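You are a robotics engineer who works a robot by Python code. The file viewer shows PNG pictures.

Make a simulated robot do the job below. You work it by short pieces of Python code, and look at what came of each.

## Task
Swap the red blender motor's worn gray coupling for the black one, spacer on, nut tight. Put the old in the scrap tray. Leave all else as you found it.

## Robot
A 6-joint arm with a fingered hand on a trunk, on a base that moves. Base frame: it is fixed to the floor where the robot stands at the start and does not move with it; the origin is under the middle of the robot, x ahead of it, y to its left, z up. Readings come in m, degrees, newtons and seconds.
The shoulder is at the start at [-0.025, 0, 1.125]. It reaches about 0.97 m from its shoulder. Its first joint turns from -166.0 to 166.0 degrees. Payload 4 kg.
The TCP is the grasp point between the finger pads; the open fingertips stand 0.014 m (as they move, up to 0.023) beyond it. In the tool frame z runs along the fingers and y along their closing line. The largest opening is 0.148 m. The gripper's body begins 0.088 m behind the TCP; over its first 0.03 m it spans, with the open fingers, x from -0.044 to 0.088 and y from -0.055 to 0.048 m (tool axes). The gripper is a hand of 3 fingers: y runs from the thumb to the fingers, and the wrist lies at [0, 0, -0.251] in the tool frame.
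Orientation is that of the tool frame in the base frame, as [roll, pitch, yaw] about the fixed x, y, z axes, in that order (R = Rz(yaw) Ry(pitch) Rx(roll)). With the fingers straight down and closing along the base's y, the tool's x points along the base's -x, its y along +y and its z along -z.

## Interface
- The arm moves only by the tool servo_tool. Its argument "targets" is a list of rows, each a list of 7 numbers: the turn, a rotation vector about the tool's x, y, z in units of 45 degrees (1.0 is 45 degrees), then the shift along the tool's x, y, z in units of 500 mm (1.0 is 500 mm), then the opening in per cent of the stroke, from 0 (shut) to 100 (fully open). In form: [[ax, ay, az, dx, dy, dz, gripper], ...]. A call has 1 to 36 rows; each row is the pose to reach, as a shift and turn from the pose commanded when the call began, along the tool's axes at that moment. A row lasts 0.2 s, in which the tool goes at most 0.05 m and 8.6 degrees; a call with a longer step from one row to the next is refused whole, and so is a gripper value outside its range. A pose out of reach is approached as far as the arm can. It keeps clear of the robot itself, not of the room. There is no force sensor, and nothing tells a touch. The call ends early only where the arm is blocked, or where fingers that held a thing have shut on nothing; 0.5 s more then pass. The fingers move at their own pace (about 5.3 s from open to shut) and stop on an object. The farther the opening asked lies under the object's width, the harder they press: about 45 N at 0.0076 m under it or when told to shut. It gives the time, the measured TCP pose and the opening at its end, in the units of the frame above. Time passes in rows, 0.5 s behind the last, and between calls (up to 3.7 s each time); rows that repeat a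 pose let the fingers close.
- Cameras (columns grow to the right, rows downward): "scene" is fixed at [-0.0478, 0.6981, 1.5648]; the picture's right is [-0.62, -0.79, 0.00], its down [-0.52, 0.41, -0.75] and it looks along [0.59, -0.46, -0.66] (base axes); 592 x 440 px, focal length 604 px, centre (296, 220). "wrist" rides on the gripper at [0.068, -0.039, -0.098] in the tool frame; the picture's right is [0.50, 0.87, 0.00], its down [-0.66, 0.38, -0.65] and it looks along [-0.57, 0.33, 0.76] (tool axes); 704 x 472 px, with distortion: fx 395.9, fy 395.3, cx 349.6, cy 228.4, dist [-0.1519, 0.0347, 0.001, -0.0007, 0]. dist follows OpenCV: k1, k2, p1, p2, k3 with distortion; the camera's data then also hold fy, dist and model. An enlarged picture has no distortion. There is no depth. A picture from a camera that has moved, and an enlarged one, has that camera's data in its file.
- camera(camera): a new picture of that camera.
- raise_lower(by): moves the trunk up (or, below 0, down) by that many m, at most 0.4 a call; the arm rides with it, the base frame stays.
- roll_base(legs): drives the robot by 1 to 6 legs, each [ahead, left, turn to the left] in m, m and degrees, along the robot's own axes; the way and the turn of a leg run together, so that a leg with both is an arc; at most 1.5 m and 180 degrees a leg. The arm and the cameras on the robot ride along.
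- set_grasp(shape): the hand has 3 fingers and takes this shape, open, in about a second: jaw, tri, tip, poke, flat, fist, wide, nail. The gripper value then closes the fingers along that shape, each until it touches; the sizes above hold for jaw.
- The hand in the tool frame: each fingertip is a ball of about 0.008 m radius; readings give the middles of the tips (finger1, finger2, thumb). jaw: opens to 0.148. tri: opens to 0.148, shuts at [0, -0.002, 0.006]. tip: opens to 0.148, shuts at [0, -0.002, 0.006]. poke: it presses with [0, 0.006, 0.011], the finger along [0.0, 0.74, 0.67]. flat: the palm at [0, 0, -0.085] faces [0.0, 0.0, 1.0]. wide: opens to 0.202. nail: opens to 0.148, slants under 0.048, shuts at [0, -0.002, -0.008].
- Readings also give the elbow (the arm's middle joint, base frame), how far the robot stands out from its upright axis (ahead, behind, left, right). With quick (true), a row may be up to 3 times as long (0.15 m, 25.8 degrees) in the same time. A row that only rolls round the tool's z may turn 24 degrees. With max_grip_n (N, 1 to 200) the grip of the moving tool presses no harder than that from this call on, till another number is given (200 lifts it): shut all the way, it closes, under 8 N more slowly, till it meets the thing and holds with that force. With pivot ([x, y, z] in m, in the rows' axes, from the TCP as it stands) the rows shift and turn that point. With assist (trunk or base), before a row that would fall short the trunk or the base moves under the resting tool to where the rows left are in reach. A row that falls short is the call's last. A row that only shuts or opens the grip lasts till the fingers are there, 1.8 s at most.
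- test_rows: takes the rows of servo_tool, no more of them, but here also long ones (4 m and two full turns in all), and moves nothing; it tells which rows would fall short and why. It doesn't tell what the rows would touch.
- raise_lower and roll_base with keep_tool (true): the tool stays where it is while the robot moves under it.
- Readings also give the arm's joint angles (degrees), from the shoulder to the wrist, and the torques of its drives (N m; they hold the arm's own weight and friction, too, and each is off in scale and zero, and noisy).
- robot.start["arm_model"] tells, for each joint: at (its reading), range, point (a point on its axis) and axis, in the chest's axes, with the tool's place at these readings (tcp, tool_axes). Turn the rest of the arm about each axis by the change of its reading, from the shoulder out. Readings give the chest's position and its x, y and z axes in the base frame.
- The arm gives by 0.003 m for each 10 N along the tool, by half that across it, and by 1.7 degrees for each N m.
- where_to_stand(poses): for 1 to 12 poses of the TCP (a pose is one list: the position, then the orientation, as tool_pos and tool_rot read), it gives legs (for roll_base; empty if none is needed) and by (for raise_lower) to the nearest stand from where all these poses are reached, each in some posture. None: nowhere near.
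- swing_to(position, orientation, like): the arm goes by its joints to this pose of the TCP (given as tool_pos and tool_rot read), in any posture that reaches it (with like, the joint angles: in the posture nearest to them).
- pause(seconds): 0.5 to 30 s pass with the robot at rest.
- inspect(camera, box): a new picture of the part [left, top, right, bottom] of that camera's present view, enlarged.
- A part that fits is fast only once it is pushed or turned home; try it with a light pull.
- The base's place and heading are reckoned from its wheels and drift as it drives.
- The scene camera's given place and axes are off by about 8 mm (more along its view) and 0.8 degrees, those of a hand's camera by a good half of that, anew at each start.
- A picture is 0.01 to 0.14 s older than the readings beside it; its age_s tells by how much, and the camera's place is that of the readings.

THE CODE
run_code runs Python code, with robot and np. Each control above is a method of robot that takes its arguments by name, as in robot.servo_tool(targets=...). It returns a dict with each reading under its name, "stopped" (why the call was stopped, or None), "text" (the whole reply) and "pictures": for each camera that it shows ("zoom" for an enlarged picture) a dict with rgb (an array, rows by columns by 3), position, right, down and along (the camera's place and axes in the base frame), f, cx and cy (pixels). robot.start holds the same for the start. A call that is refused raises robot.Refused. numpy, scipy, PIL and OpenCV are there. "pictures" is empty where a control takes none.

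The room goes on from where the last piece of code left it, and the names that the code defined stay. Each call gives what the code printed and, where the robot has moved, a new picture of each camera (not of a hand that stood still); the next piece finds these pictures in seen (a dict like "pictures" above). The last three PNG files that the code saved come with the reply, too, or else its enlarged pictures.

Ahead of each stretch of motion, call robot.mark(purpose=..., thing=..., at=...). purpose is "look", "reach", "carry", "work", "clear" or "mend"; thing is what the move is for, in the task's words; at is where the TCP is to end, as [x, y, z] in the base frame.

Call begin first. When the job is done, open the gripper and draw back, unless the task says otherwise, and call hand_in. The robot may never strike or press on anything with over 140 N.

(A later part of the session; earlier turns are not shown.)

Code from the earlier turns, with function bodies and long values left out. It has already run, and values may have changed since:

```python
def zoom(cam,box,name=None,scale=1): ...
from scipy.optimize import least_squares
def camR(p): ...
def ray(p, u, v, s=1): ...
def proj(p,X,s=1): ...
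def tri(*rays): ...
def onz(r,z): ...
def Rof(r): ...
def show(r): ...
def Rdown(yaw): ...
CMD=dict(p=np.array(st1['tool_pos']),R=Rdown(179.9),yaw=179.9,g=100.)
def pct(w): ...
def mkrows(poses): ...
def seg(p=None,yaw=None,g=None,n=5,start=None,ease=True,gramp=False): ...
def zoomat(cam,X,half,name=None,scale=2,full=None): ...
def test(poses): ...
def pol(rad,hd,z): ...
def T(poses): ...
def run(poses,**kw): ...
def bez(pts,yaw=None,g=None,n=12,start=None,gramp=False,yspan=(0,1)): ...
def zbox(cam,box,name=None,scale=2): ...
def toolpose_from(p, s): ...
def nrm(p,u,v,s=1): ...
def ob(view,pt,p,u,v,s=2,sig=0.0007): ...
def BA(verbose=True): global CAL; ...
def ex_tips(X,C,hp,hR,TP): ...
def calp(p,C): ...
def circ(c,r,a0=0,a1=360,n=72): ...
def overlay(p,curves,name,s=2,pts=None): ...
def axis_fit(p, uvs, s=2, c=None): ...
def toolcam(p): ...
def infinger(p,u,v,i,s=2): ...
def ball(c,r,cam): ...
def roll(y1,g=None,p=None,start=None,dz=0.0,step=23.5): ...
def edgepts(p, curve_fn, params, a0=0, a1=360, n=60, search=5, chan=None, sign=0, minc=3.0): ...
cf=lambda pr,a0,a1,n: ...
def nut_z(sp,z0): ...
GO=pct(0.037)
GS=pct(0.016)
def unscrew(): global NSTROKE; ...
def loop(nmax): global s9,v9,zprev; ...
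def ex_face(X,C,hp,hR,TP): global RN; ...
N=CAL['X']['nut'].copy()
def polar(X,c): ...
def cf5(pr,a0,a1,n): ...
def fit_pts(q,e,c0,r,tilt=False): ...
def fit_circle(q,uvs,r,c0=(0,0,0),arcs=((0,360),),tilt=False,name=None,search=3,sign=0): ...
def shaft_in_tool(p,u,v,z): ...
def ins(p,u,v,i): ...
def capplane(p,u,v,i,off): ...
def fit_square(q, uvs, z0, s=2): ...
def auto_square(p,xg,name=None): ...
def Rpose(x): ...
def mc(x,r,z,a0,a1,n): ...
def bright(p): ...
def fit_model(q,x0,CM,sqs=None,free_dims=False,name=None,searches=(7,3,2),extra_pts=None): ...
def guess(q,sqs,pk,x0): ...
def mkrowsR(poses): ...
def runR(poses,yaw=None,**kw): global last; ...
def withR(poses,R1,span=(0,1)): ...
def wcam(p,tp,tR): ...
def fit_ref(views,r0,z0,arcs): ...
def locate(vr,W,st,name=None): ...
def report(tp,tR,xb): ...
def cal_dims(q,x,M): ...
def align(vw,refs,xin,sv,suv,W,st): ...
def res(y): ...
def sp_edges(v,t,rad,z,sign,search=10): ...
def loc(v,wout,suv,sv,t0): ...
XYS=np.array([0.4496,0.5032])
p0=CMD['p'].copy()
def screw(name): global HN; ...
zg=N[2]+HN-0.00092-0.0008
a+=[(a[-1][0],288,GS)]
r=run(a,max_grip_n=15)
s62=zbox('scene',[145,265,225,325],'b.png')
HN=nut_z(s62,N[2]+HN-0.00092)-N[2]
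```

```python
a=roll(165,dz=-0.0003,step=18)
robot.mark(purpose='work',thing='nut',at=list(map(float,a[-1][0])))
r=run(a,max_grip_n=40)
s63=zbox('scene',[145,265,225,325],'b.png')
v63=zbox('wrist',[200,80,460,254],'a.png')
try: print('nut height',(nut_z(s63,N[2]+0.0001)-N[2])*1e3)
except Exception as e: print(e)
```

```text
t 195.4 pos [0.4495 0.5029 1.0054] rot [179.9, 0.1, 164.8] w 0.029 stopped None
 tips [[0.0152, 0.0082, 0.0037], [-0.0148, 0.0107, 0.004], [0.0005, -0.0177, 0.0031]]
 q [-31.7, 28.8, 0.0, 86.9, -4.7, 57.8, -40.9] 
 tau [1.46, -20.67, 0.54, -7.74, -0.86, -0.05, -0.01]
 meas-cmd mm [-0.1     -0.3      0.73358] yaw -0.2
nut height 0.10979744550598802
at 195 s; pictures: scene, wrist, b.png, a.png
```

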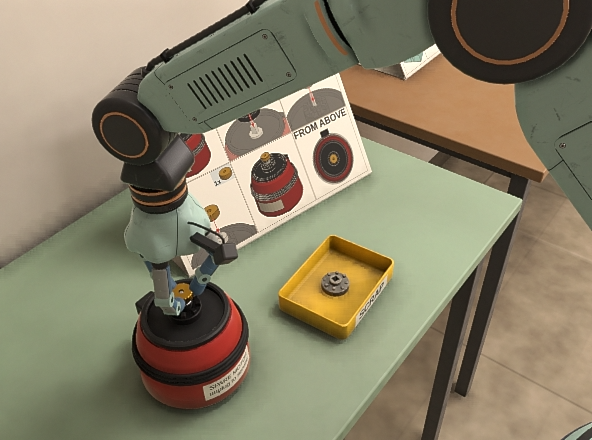

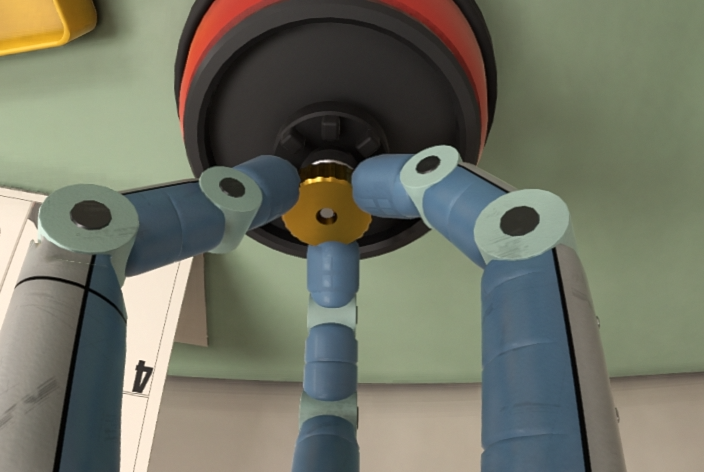

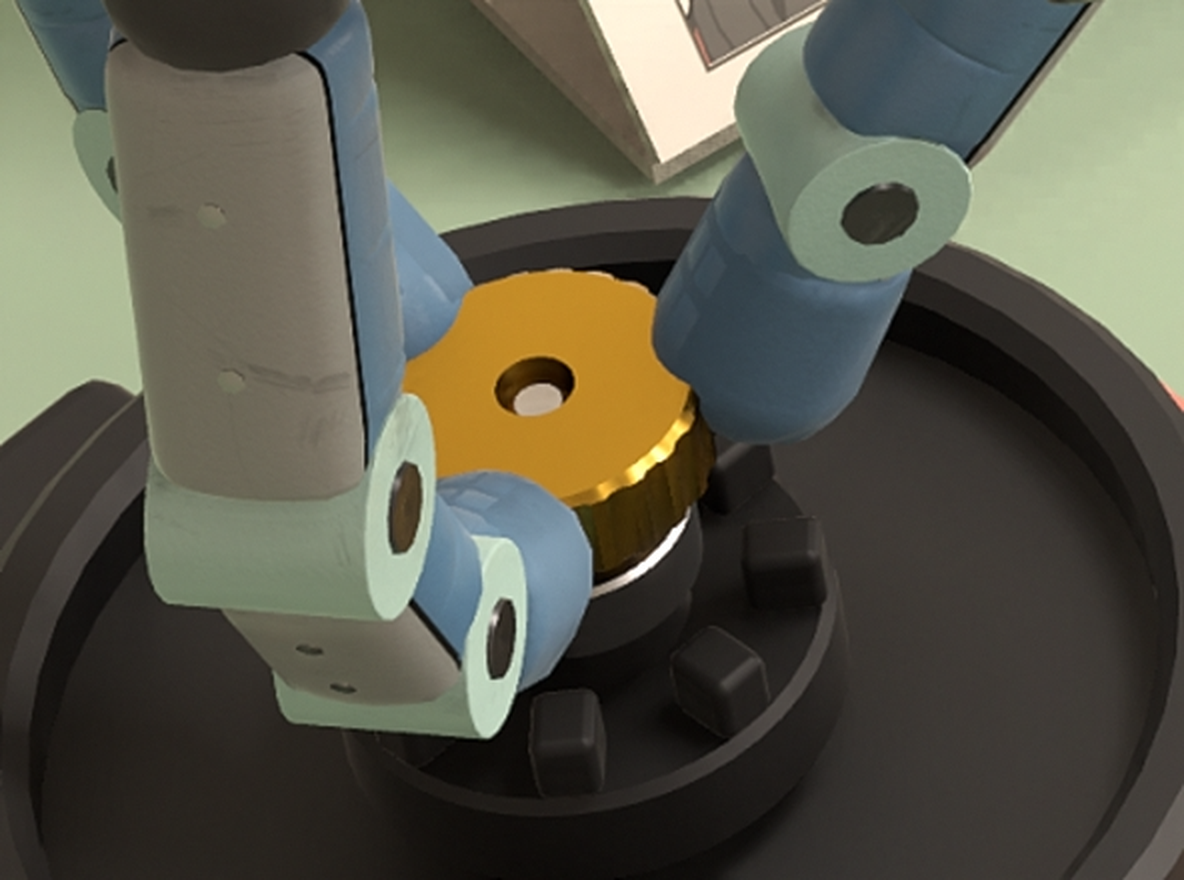

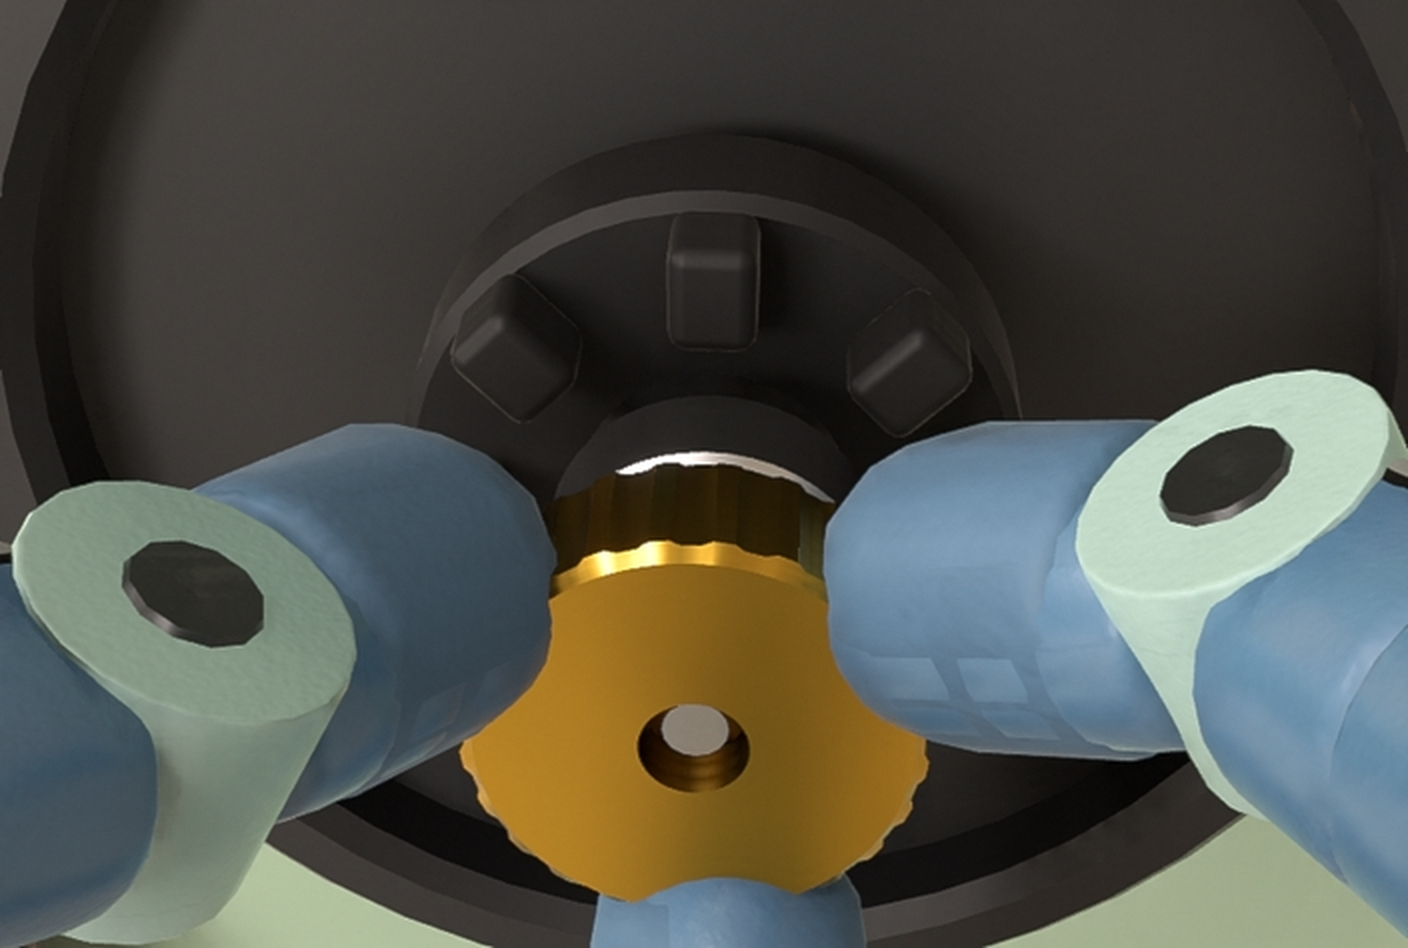

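```python
import cv2
def motor_shift(s,ref=s63):
    A=cv2.cvtColor(ref['rgb'],cv2.COLOR_RGB2GRAY).astype(np.float32);B=cv2.cvtColor(s['rgb'],cv2.COLOR_RGB2GRAY).astype(np.float32)
    tpl=A[178:210,30:60];m=cv2.matchTemplate(B[150:240,0:90],tpl,cv2.TM_CCOEFF_NORMED);_,mx,_,l=cv2.minMaxLoc(m);return l[0]-30,l[1]-28,round(mx,2)
TS=[]
robot.mark(purpose='work',thing='nut',at=list(map(float,CMD['p'])))
for k in range(2):
    r=run(roll(CMD['yaw']-20,dz=-0.00005,step=10),max_grip_n=40)
    s=zbox('scene',[145,265,225,325],'b.png');v=zbox('wrist',[200,80,460,254],'a.png');TS.append((CMD['yaw'],s,v,r))
    ms=motor_shift(s);print('motor shift px',ms)
    try: print('nut height',(nut_z(s,N[2]+0.0001)-N[2])*1e3)
    except Exception as e: print(e)
    if abs(r['joint torques'][6])>0.13 or max(abs(ms[0]),abs(ms[1]))>2 or r['stopped']: break
```

```text
t 196.3 pos [0.4497 0.503  1.0053] rot [-179.8, -0.1, 144.5] w 0.029 stopped None
 tips [[0.0152, 0.0082, 0.0037], [-0.0148, 0.0107, 0.004], [0.0005, -0.0177, 0.0031]]
 q [-31.7, 29.0, 0.0, 86.5, -4.6, 58.3, -20.8] 
 tau [1.84, -20.02, 0.49, -7.24, -0.72, 0.43, 0.01]
 meas-cmd mm [ 0.1     -0.2      0.68358] yaw -0.5
motor shift px (-5, -28, 0.32)
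nut height 0.05946662619038534
at 196 s; pictures: scene, wrist, b.png, a.png
```

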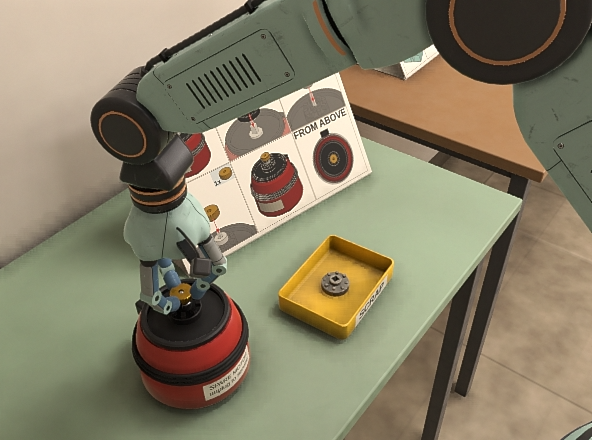

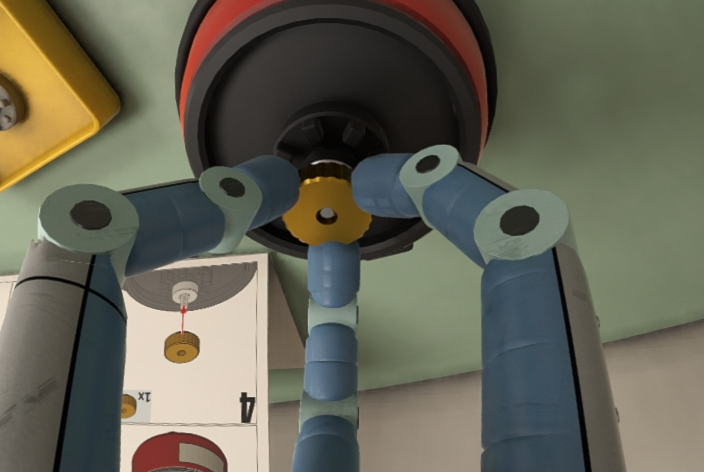

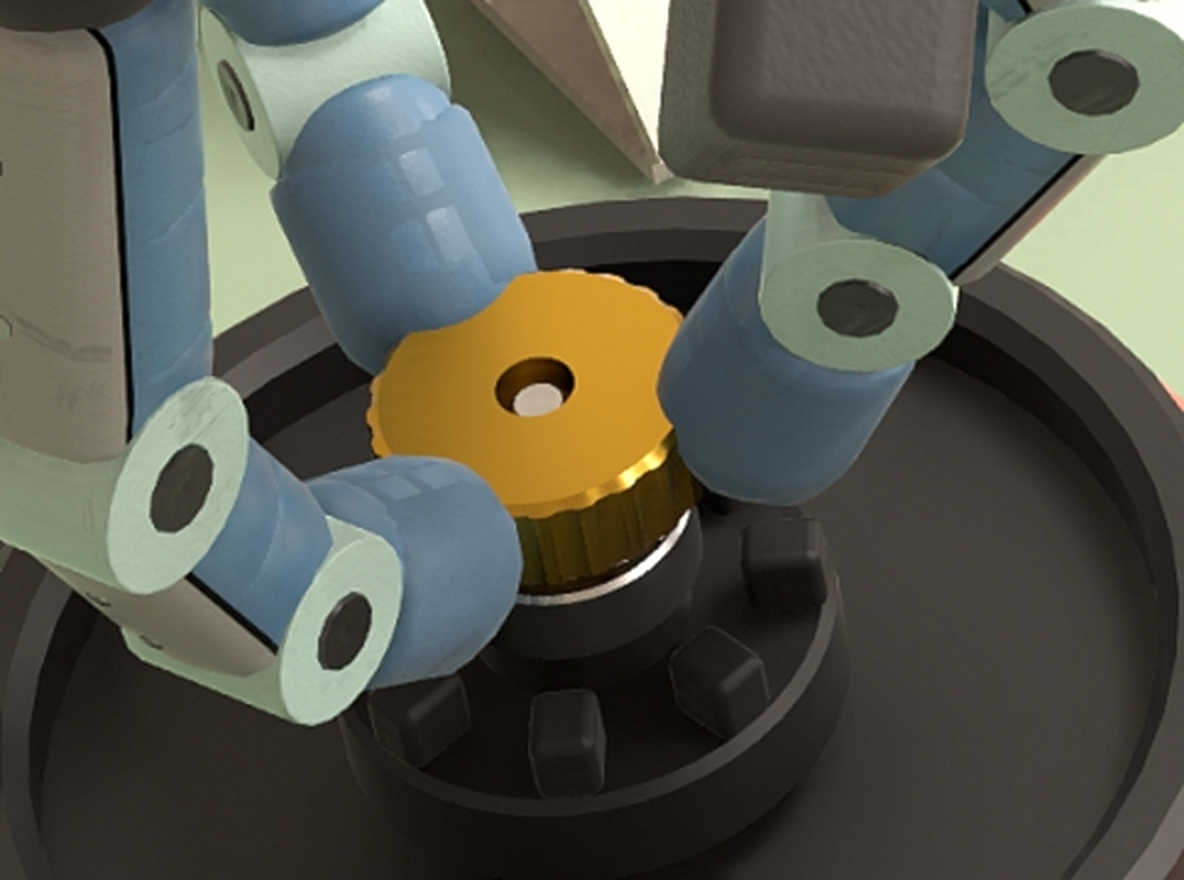

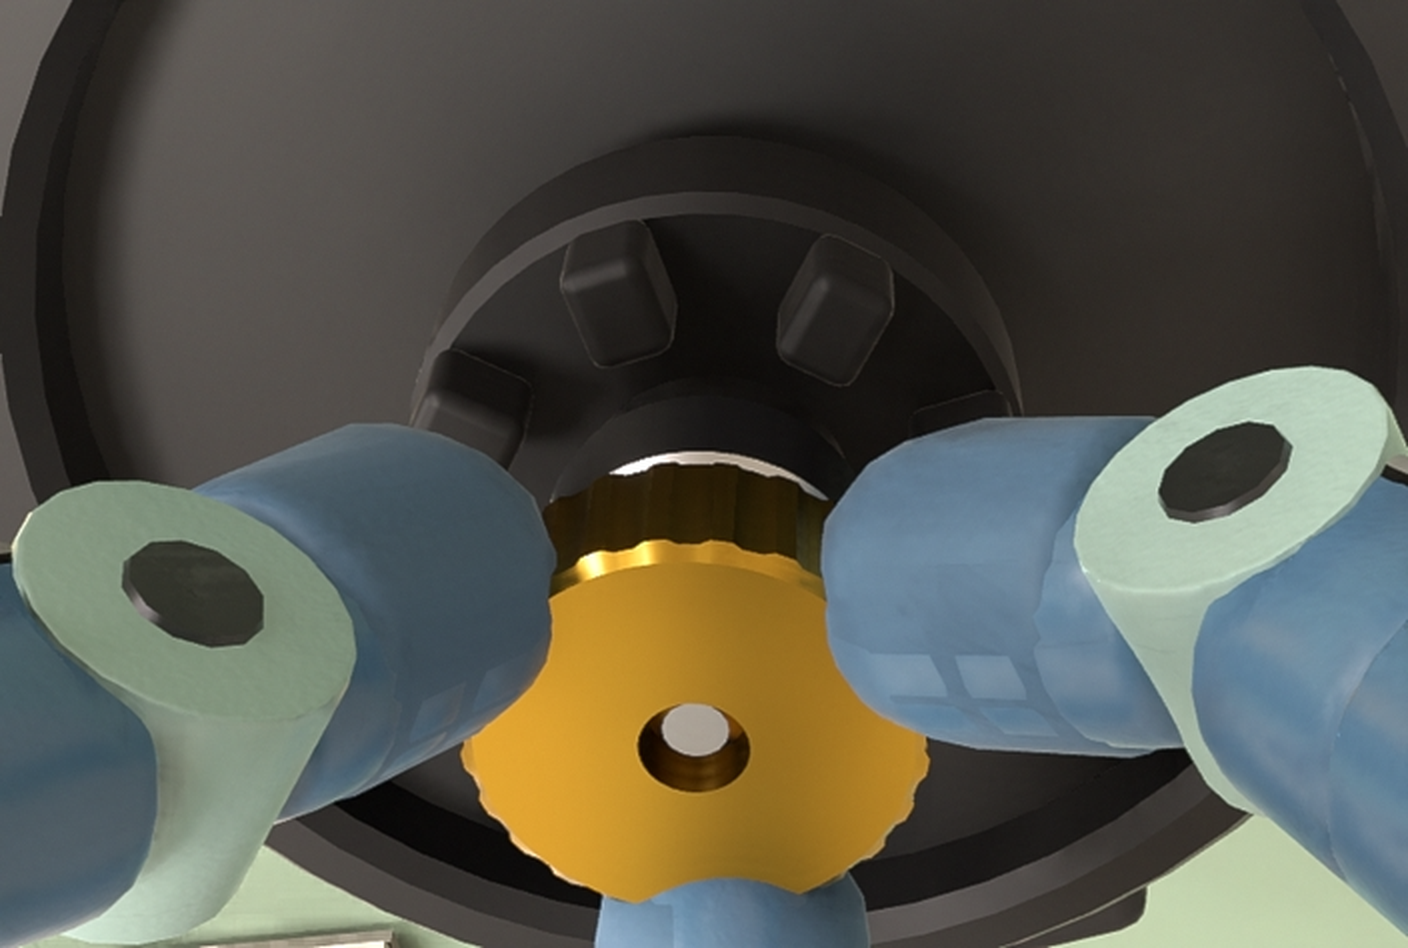

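```python
LB=[190,350,270,410]
lab0=zbox('scene',LB,'c.png')
def motor_shift():
    s=zbox('scene',LB,'c.png')
    A=cv2.cvtColor(lab0['rgb'],cv2.COLOR_RGB2GRAY).astype(np.float32);B=cv2.cvtColor(s['rgb'],cv2.COLOR_RGB2GRAY).astype(np.float32)
    tpl=A[170:300,170:340];m=cv2.matchTemplate(B,tpl,cv2.TM_CCOEFF_NORMED);_,mx,_,l=cv2.minMaxLoc(m);return l[0]-170,l[1]-170,round(mx,2)
print(motor_shift())
def tighten(n,step=20,f=40):
    robot.mark(purpose='work',thing='nut',at=list(map(float,CMD['p'])))
    for k in range(n):
        r=run(roll(CMD['yaw']-step,dz=-0.00005,step=10),max_grip_n=f)
        ms=motor_shift();print('motor shift px',ms)
        s=zbox('scene',[145,265,225,325],'b.png');v=zbox('wrist',[200,80,460,254],'a.png');TS.append((CMD['yaw'],s,v,r))
        try: print('nut height',(nut_z(s,N[2]+0.0001)-N[2])*1e3)
        except Exception as e: print(e)
        if abs(r['joint torques'][6])>0.12 or max(abs(ms[0]),abs(ms[1]))>3 or r['stopped']: break
tighten(3)
```

```text
(0, 0, 1.0)
t 197.3 pos [0.4498 0.5032 1.0053] rot [179.8, 0.0, 124.7] w 0.029 stopped None
 tips [[0.0152, 0.0082, 0.0037], [-0.0148, 0.0107, 0.004], [0.0005, -0.0177, 0.0031]]
 q [-31.8, 28.7, 0.0, 86.9, -4.8, 57.7, -0.7] 
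 tau [1.24, -20.53, 0.53, -7.13, -0.67, 0.26, 0.07]
 meas-cmd mm [0.2     0.      0.73358] yaw -0.3
motor shift px (0, 0, 1.0)
nut height 0.016878147778287556
t 198.1 pos [0.45   0.5029 1.0051] rot [179.9, 0.0, 105.0] w 0.029 stopped None
 tips [[0.0147, 0.008, 0.0046], [-0.0148, 0.0107, 0.004], [0.0005, -0.0177, 0.0031]]
 q [-31.7, 28.8, 0.0, 86.9, -4.8, 57.8, 18.9] 
 tau [1.73, -18.93, 0.52, -6.02, -0.57, 0.77, 0.05]
 meas-cmd mm [ 0.4     -0.3      0.58358] yaw 0.0
motor shift px (0, 0, 1.0)
nut height -0.032056835857829924
t 199.0 pos [0.4497 0.5013 1.0048] rot [179.9, -0.2, 85.1] w 0.029 stopped None
 tips [[0.0162, 0.0091, 0.0035], [-0.014, 0.01, 0.003], [-0.0003, -0.0186, 0.0035]]
 q [-31.7, 28.7, 0.0, 86.9, -4.7, 57.7, 38.7] 
 tau [2.09, -19.97, 0.34, -6.34, -0.42, 0.98, 0.18]
 meas-cmd mm [ 0.1     -1.9      0.33358] yaw 0.1
motor shift px (0, 0, 1.0)
nut height -0.11777117799627312
at 199 s; pictures: scene, wrist, c.png, b.png, a.png
```

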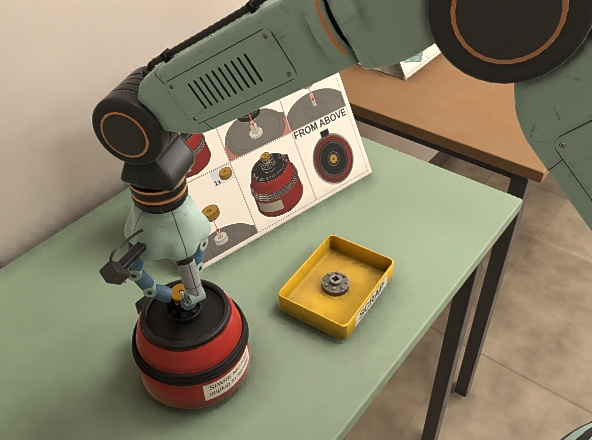

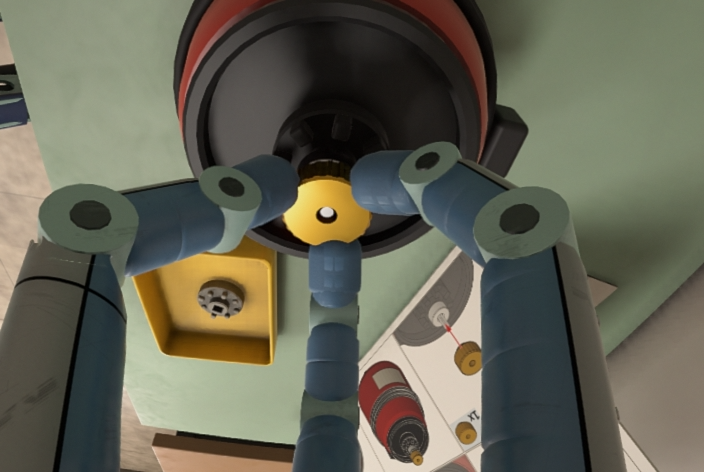

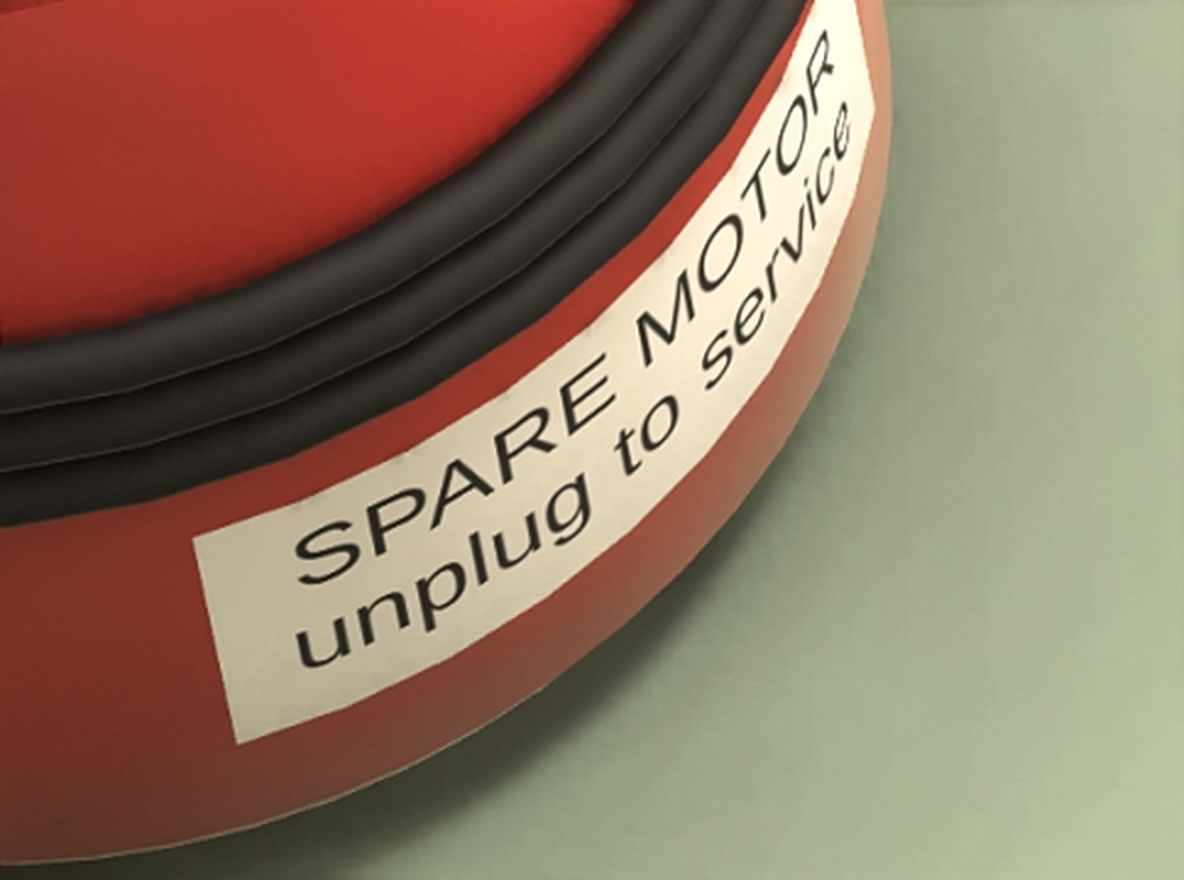

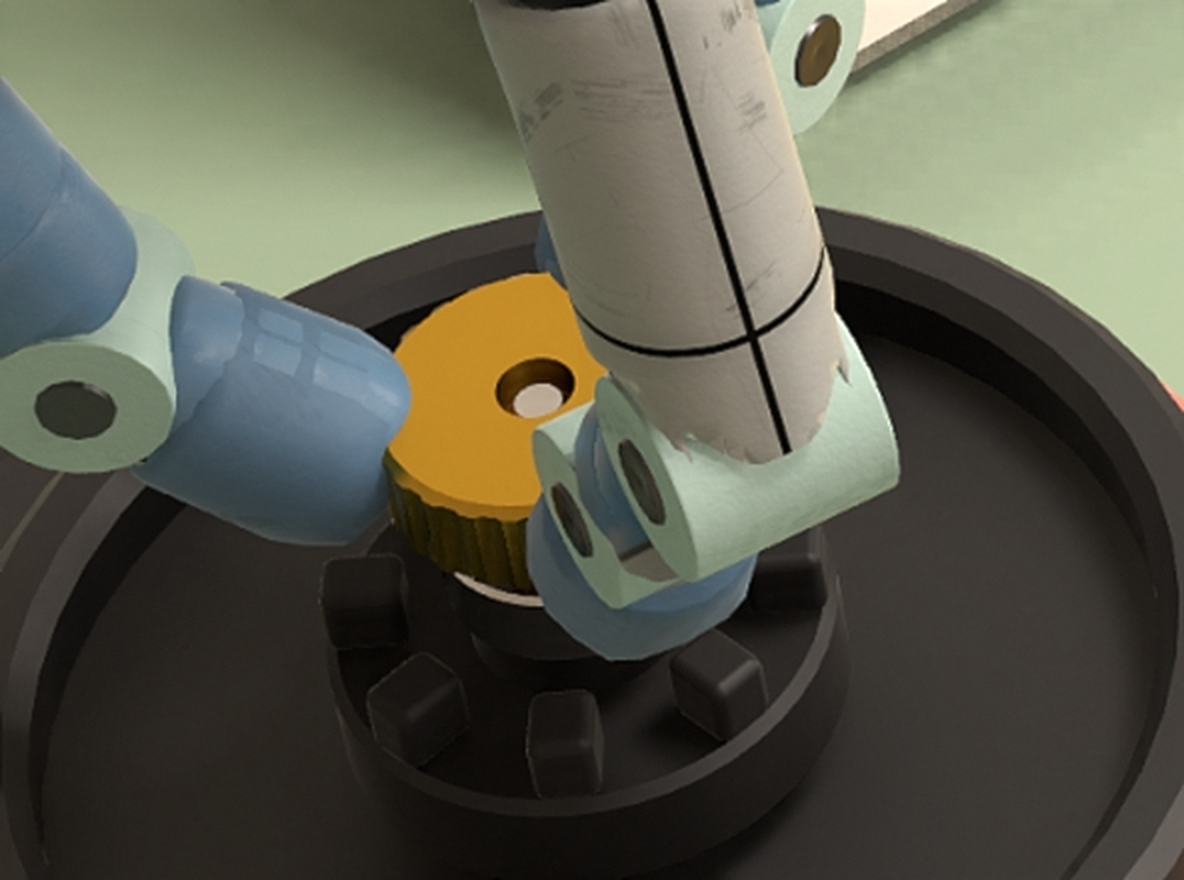

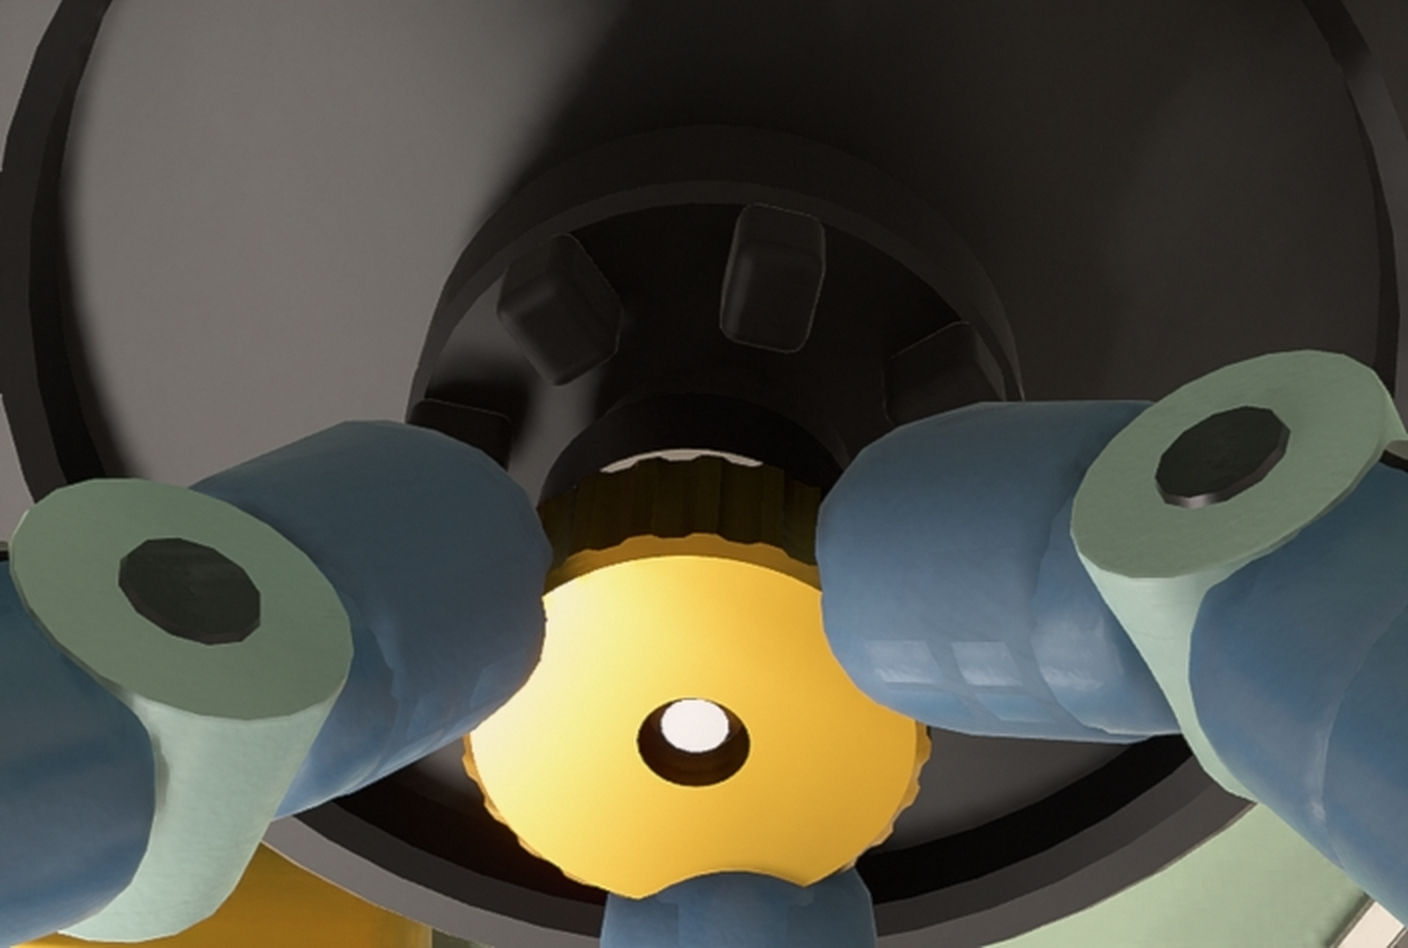

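```python
tighten(1,step=15)
```

```text
t 199.9 pos [0.4501 0.5013 1.0047] rot [-179.8, 0.0, 70.4] w 0.0289 stopped None
 tips [[0.0162, 0.0091, 0.0035], [-0.014, 0.01, 0.003], [-0.0002, -0.019, 0.0039]]
 q [-31.6, 29.0, 0.0, 86.5, -4.5, 58.2, 53.2] 
 tau [1.43, -19.73, 0.51, -6.76, -0.42, 0.21, 0.22]
 meas-cmd mm [ 0.5     -1.9      0.28358] yaw 0.4
motor shift px (0, 0, 1.0)
nut height 1.2978860350290056
at 200 s; pictures: scene, wrist, c.png, b.png, a.png
```

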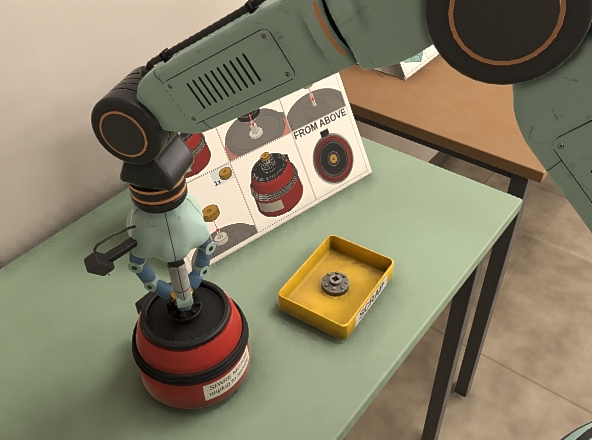

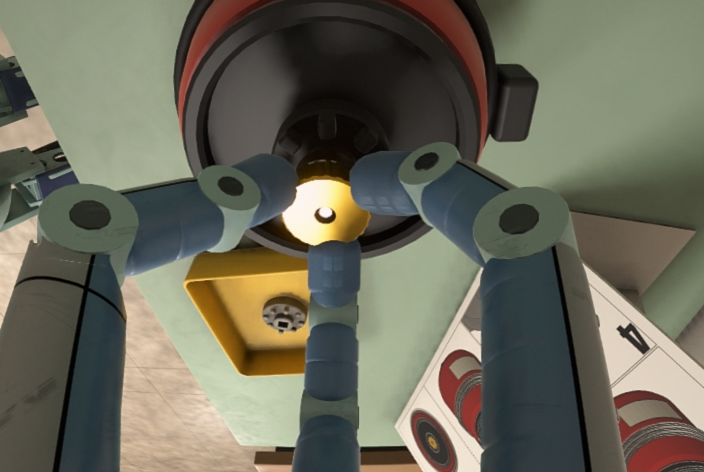

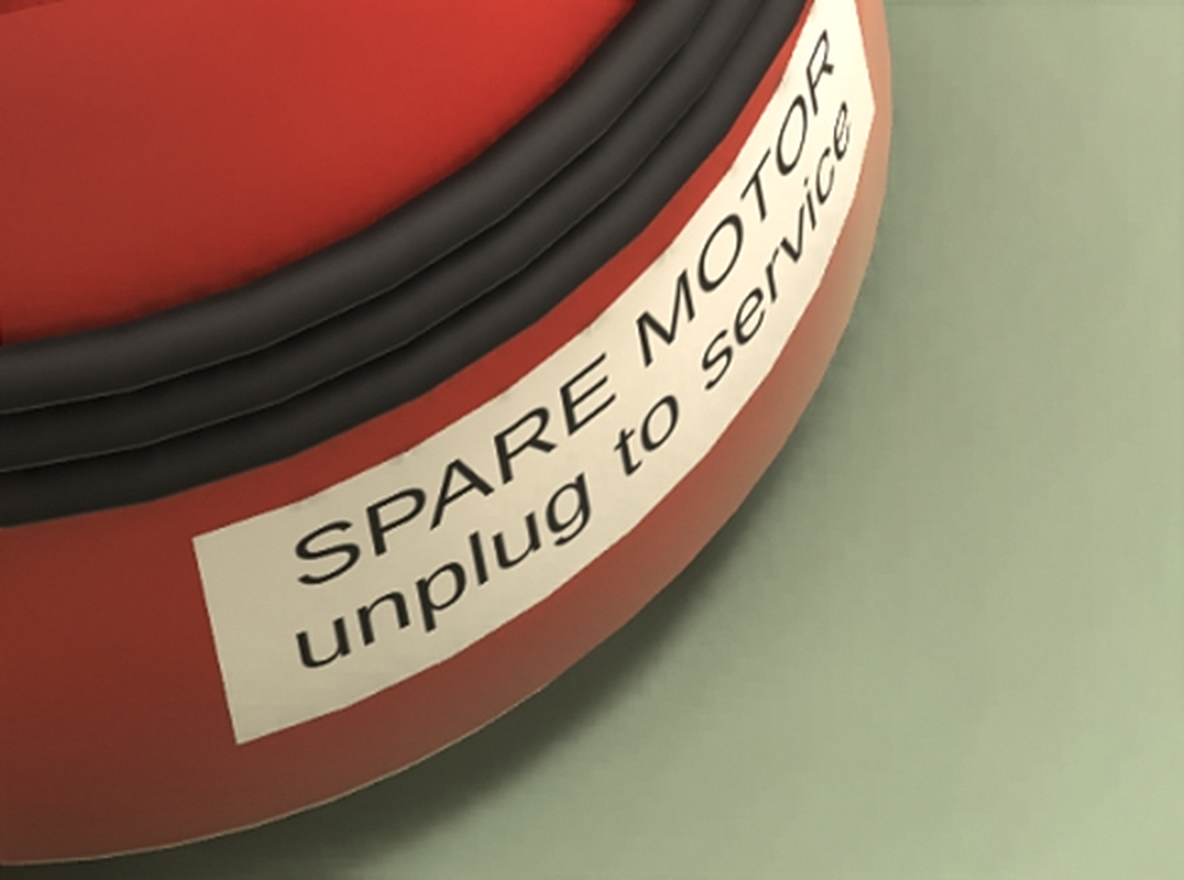

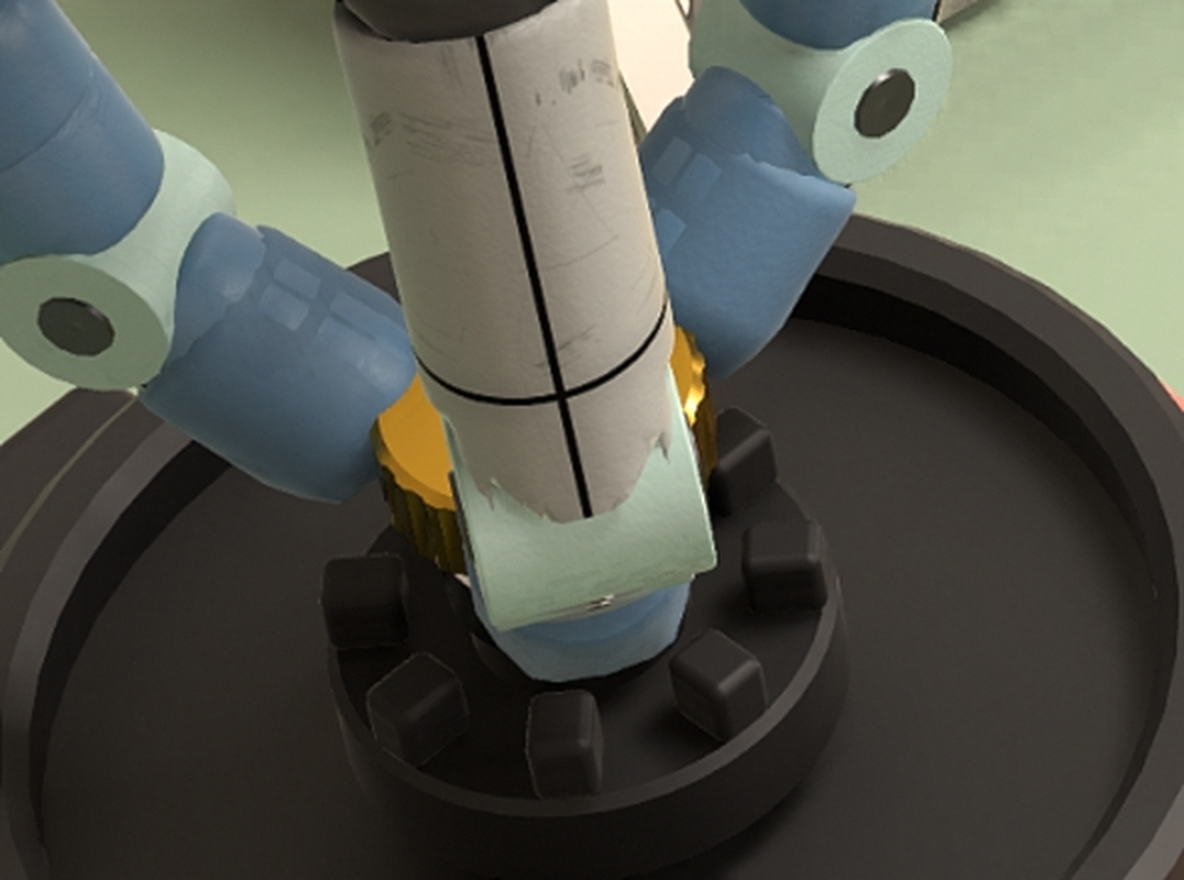

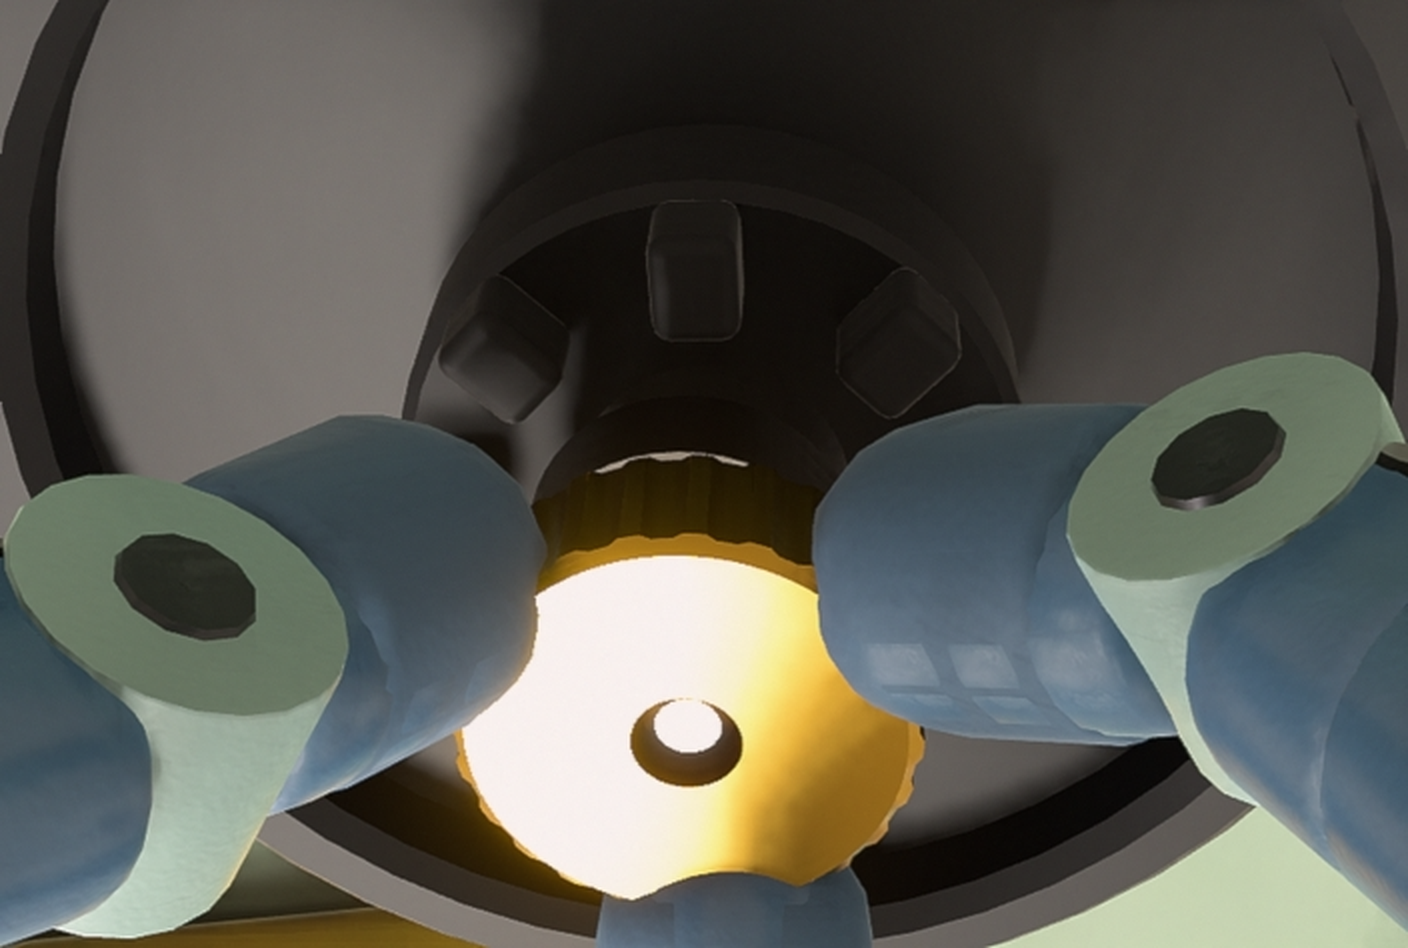

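```python
from PIL import Image
from scipy.ndimage import map_coordinates
rows_=[]
holes={0:(693,747),1:None}
def holec(v):
    q=toolcam(v)
    x=np.array([0.0003,-0.0006,-0.0002])
    e=None
    for se in (8,4,3):
        e=edgepts(q,cf,[x[0],x[1],x[2],0.00336],search=se,sign=1,minc=5)
        so=least_squares(lambda c:[np.linalg.norm(onz(ray(q,u,w),x[2])[:2]-c[:2])-c[2] for u,w in e],[x[0],x[1],0.00336],x_scale=1e-3,loss='soft_l1',f_scale=5e-5);x[:2]=so.x[:2]
    return q,x,so.x[2]
for yw,s,v,r in [(165,s63,v63,None)]+TS:
    q,x,rh=holec(v);k=rh/0.00336
    a0=np.degrees(np.arctan2(q['position'][1]-x[1],q['position'][0]-x[0]))
    A=np.radians(a0+np.linspace(-180,180,1441));Rr=np.linspace(0.0125,0.0155,60)*k
    P=np.array([[x[0]+rr*np.cos(A),x[1]+rr*np.sin(A),np.full_like(A,x[2]+0.001)] for rr in Rr]).transpose(0,2,1)
    uv=proj(q,P.reshape(-1,3))-0.5
    im=np.stack([map_coordinates(v['rgb'][...,c].astype(float),[uv[:,1],uv[:,0]],order=1) for c in range(3)],-1).reshape(60,1441,3)
    rows_.append(im[::-1]);rows_.append(np.full((4,1441,3),255.));print(yw,x*1e3,rh)
im=np.vstack(rows_);im[:,::60]=im[:,::60]*0.5+[0,127,0]
Image.fromarray(im.astype(np.uint8)).resize((1441,im.shape[0]*2)).save('a.png')
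```

```text
165 [-0.57741 -0.0904  -0.2    ] 0.0033632224321351943
145.0 [-0.5317  -0.08893 -0.2    ] 0.0033745399153277747
125.0 [-0.69419 -0.21662 -0.2    ] 0.003370606188240956
105.0 [-0.51022 -0.08745 -0.2    ] 0.00337854714402226
85.0 [-0.14393 -0.31518 -0.2    ] 0.003370265081103859
70.0 [-0.37667 -0.68092 -0.2    ] 0.003372819620444073
at 200 s; pictures: a.png
```

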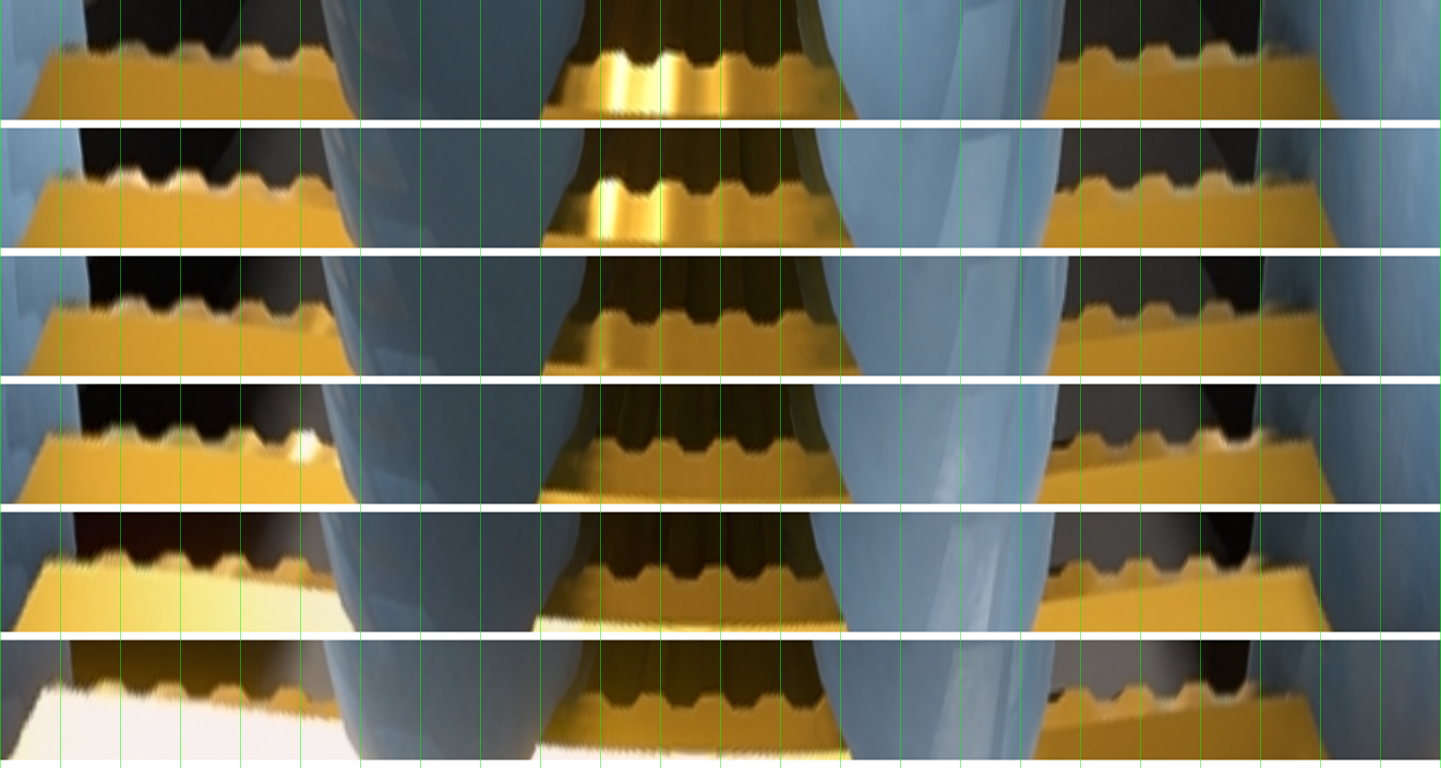

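```python
tighten(1,step=22)
def knurl(items):
    rows_=[]
    for yw,s,v,r in items:
        q,x,rh=holec(v);k=rh/0.00336
        a0=np.degrees(np.arctan2(q['position'][1]-x[1],q['position'][0]-x[0]))
        A=np.radians(a0+np.linspace(-180,180,1441));Rr=np.linspace(0.0125,0.0155,60)*k
        P=np.array([[x[0]+rr*np.cos(A),x[1]+rr*np.sin(A),np.full_like(A,x[2]+0.001)] for rr in Rr]).transpose(0,2,1)
        uv=proj(q,P.reshape(-1,3))-0.5
        im=np.stack([map_coordinates(v['rgb'][...,c].astype(float),[uv[:,1],uv[:,0]],order=1) for c in range(3)],-1).reshape(60,1441,3)
        rows_.append(im[::-1]);rows_.append(np.full((4,1441,3),255.))
    im=np.vstack(rows_);im[:,::60]=im[:,::60]*0.5+[0,127,0]
    Image.fromarray(im.astype(np.uint8)).resize((1441,im.shape[0]*2)).save('d.png')
knurl(TS[-4:])
```

```text
t 201.0 pos [0.4511 0.5028 1.0044] rot [179.9, -0.2, 48.2] w 0.0288 stopped None
 tips [[0.0153, 0.0056, 0.004], [-0.0136, 0.0116, 0.0044], [-0.0002, -0.019, 0.0039]]
 q [-31.7, 28.8, 0.0, 86.8, -4.9, 57.7, 76.0] 
 tau [0.43, -19.43, 0.46, -6.47, -0.09, 1.05, 0.22]
 meas-cmd mm [ 1.5     -0.4      0.03358] yaw 0.2
motor shift px (0, 0, 1.0)
nut height -0.13551457648053322
at 201 s; pictures: scene, wrist, b.png, a.png, d.png
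```

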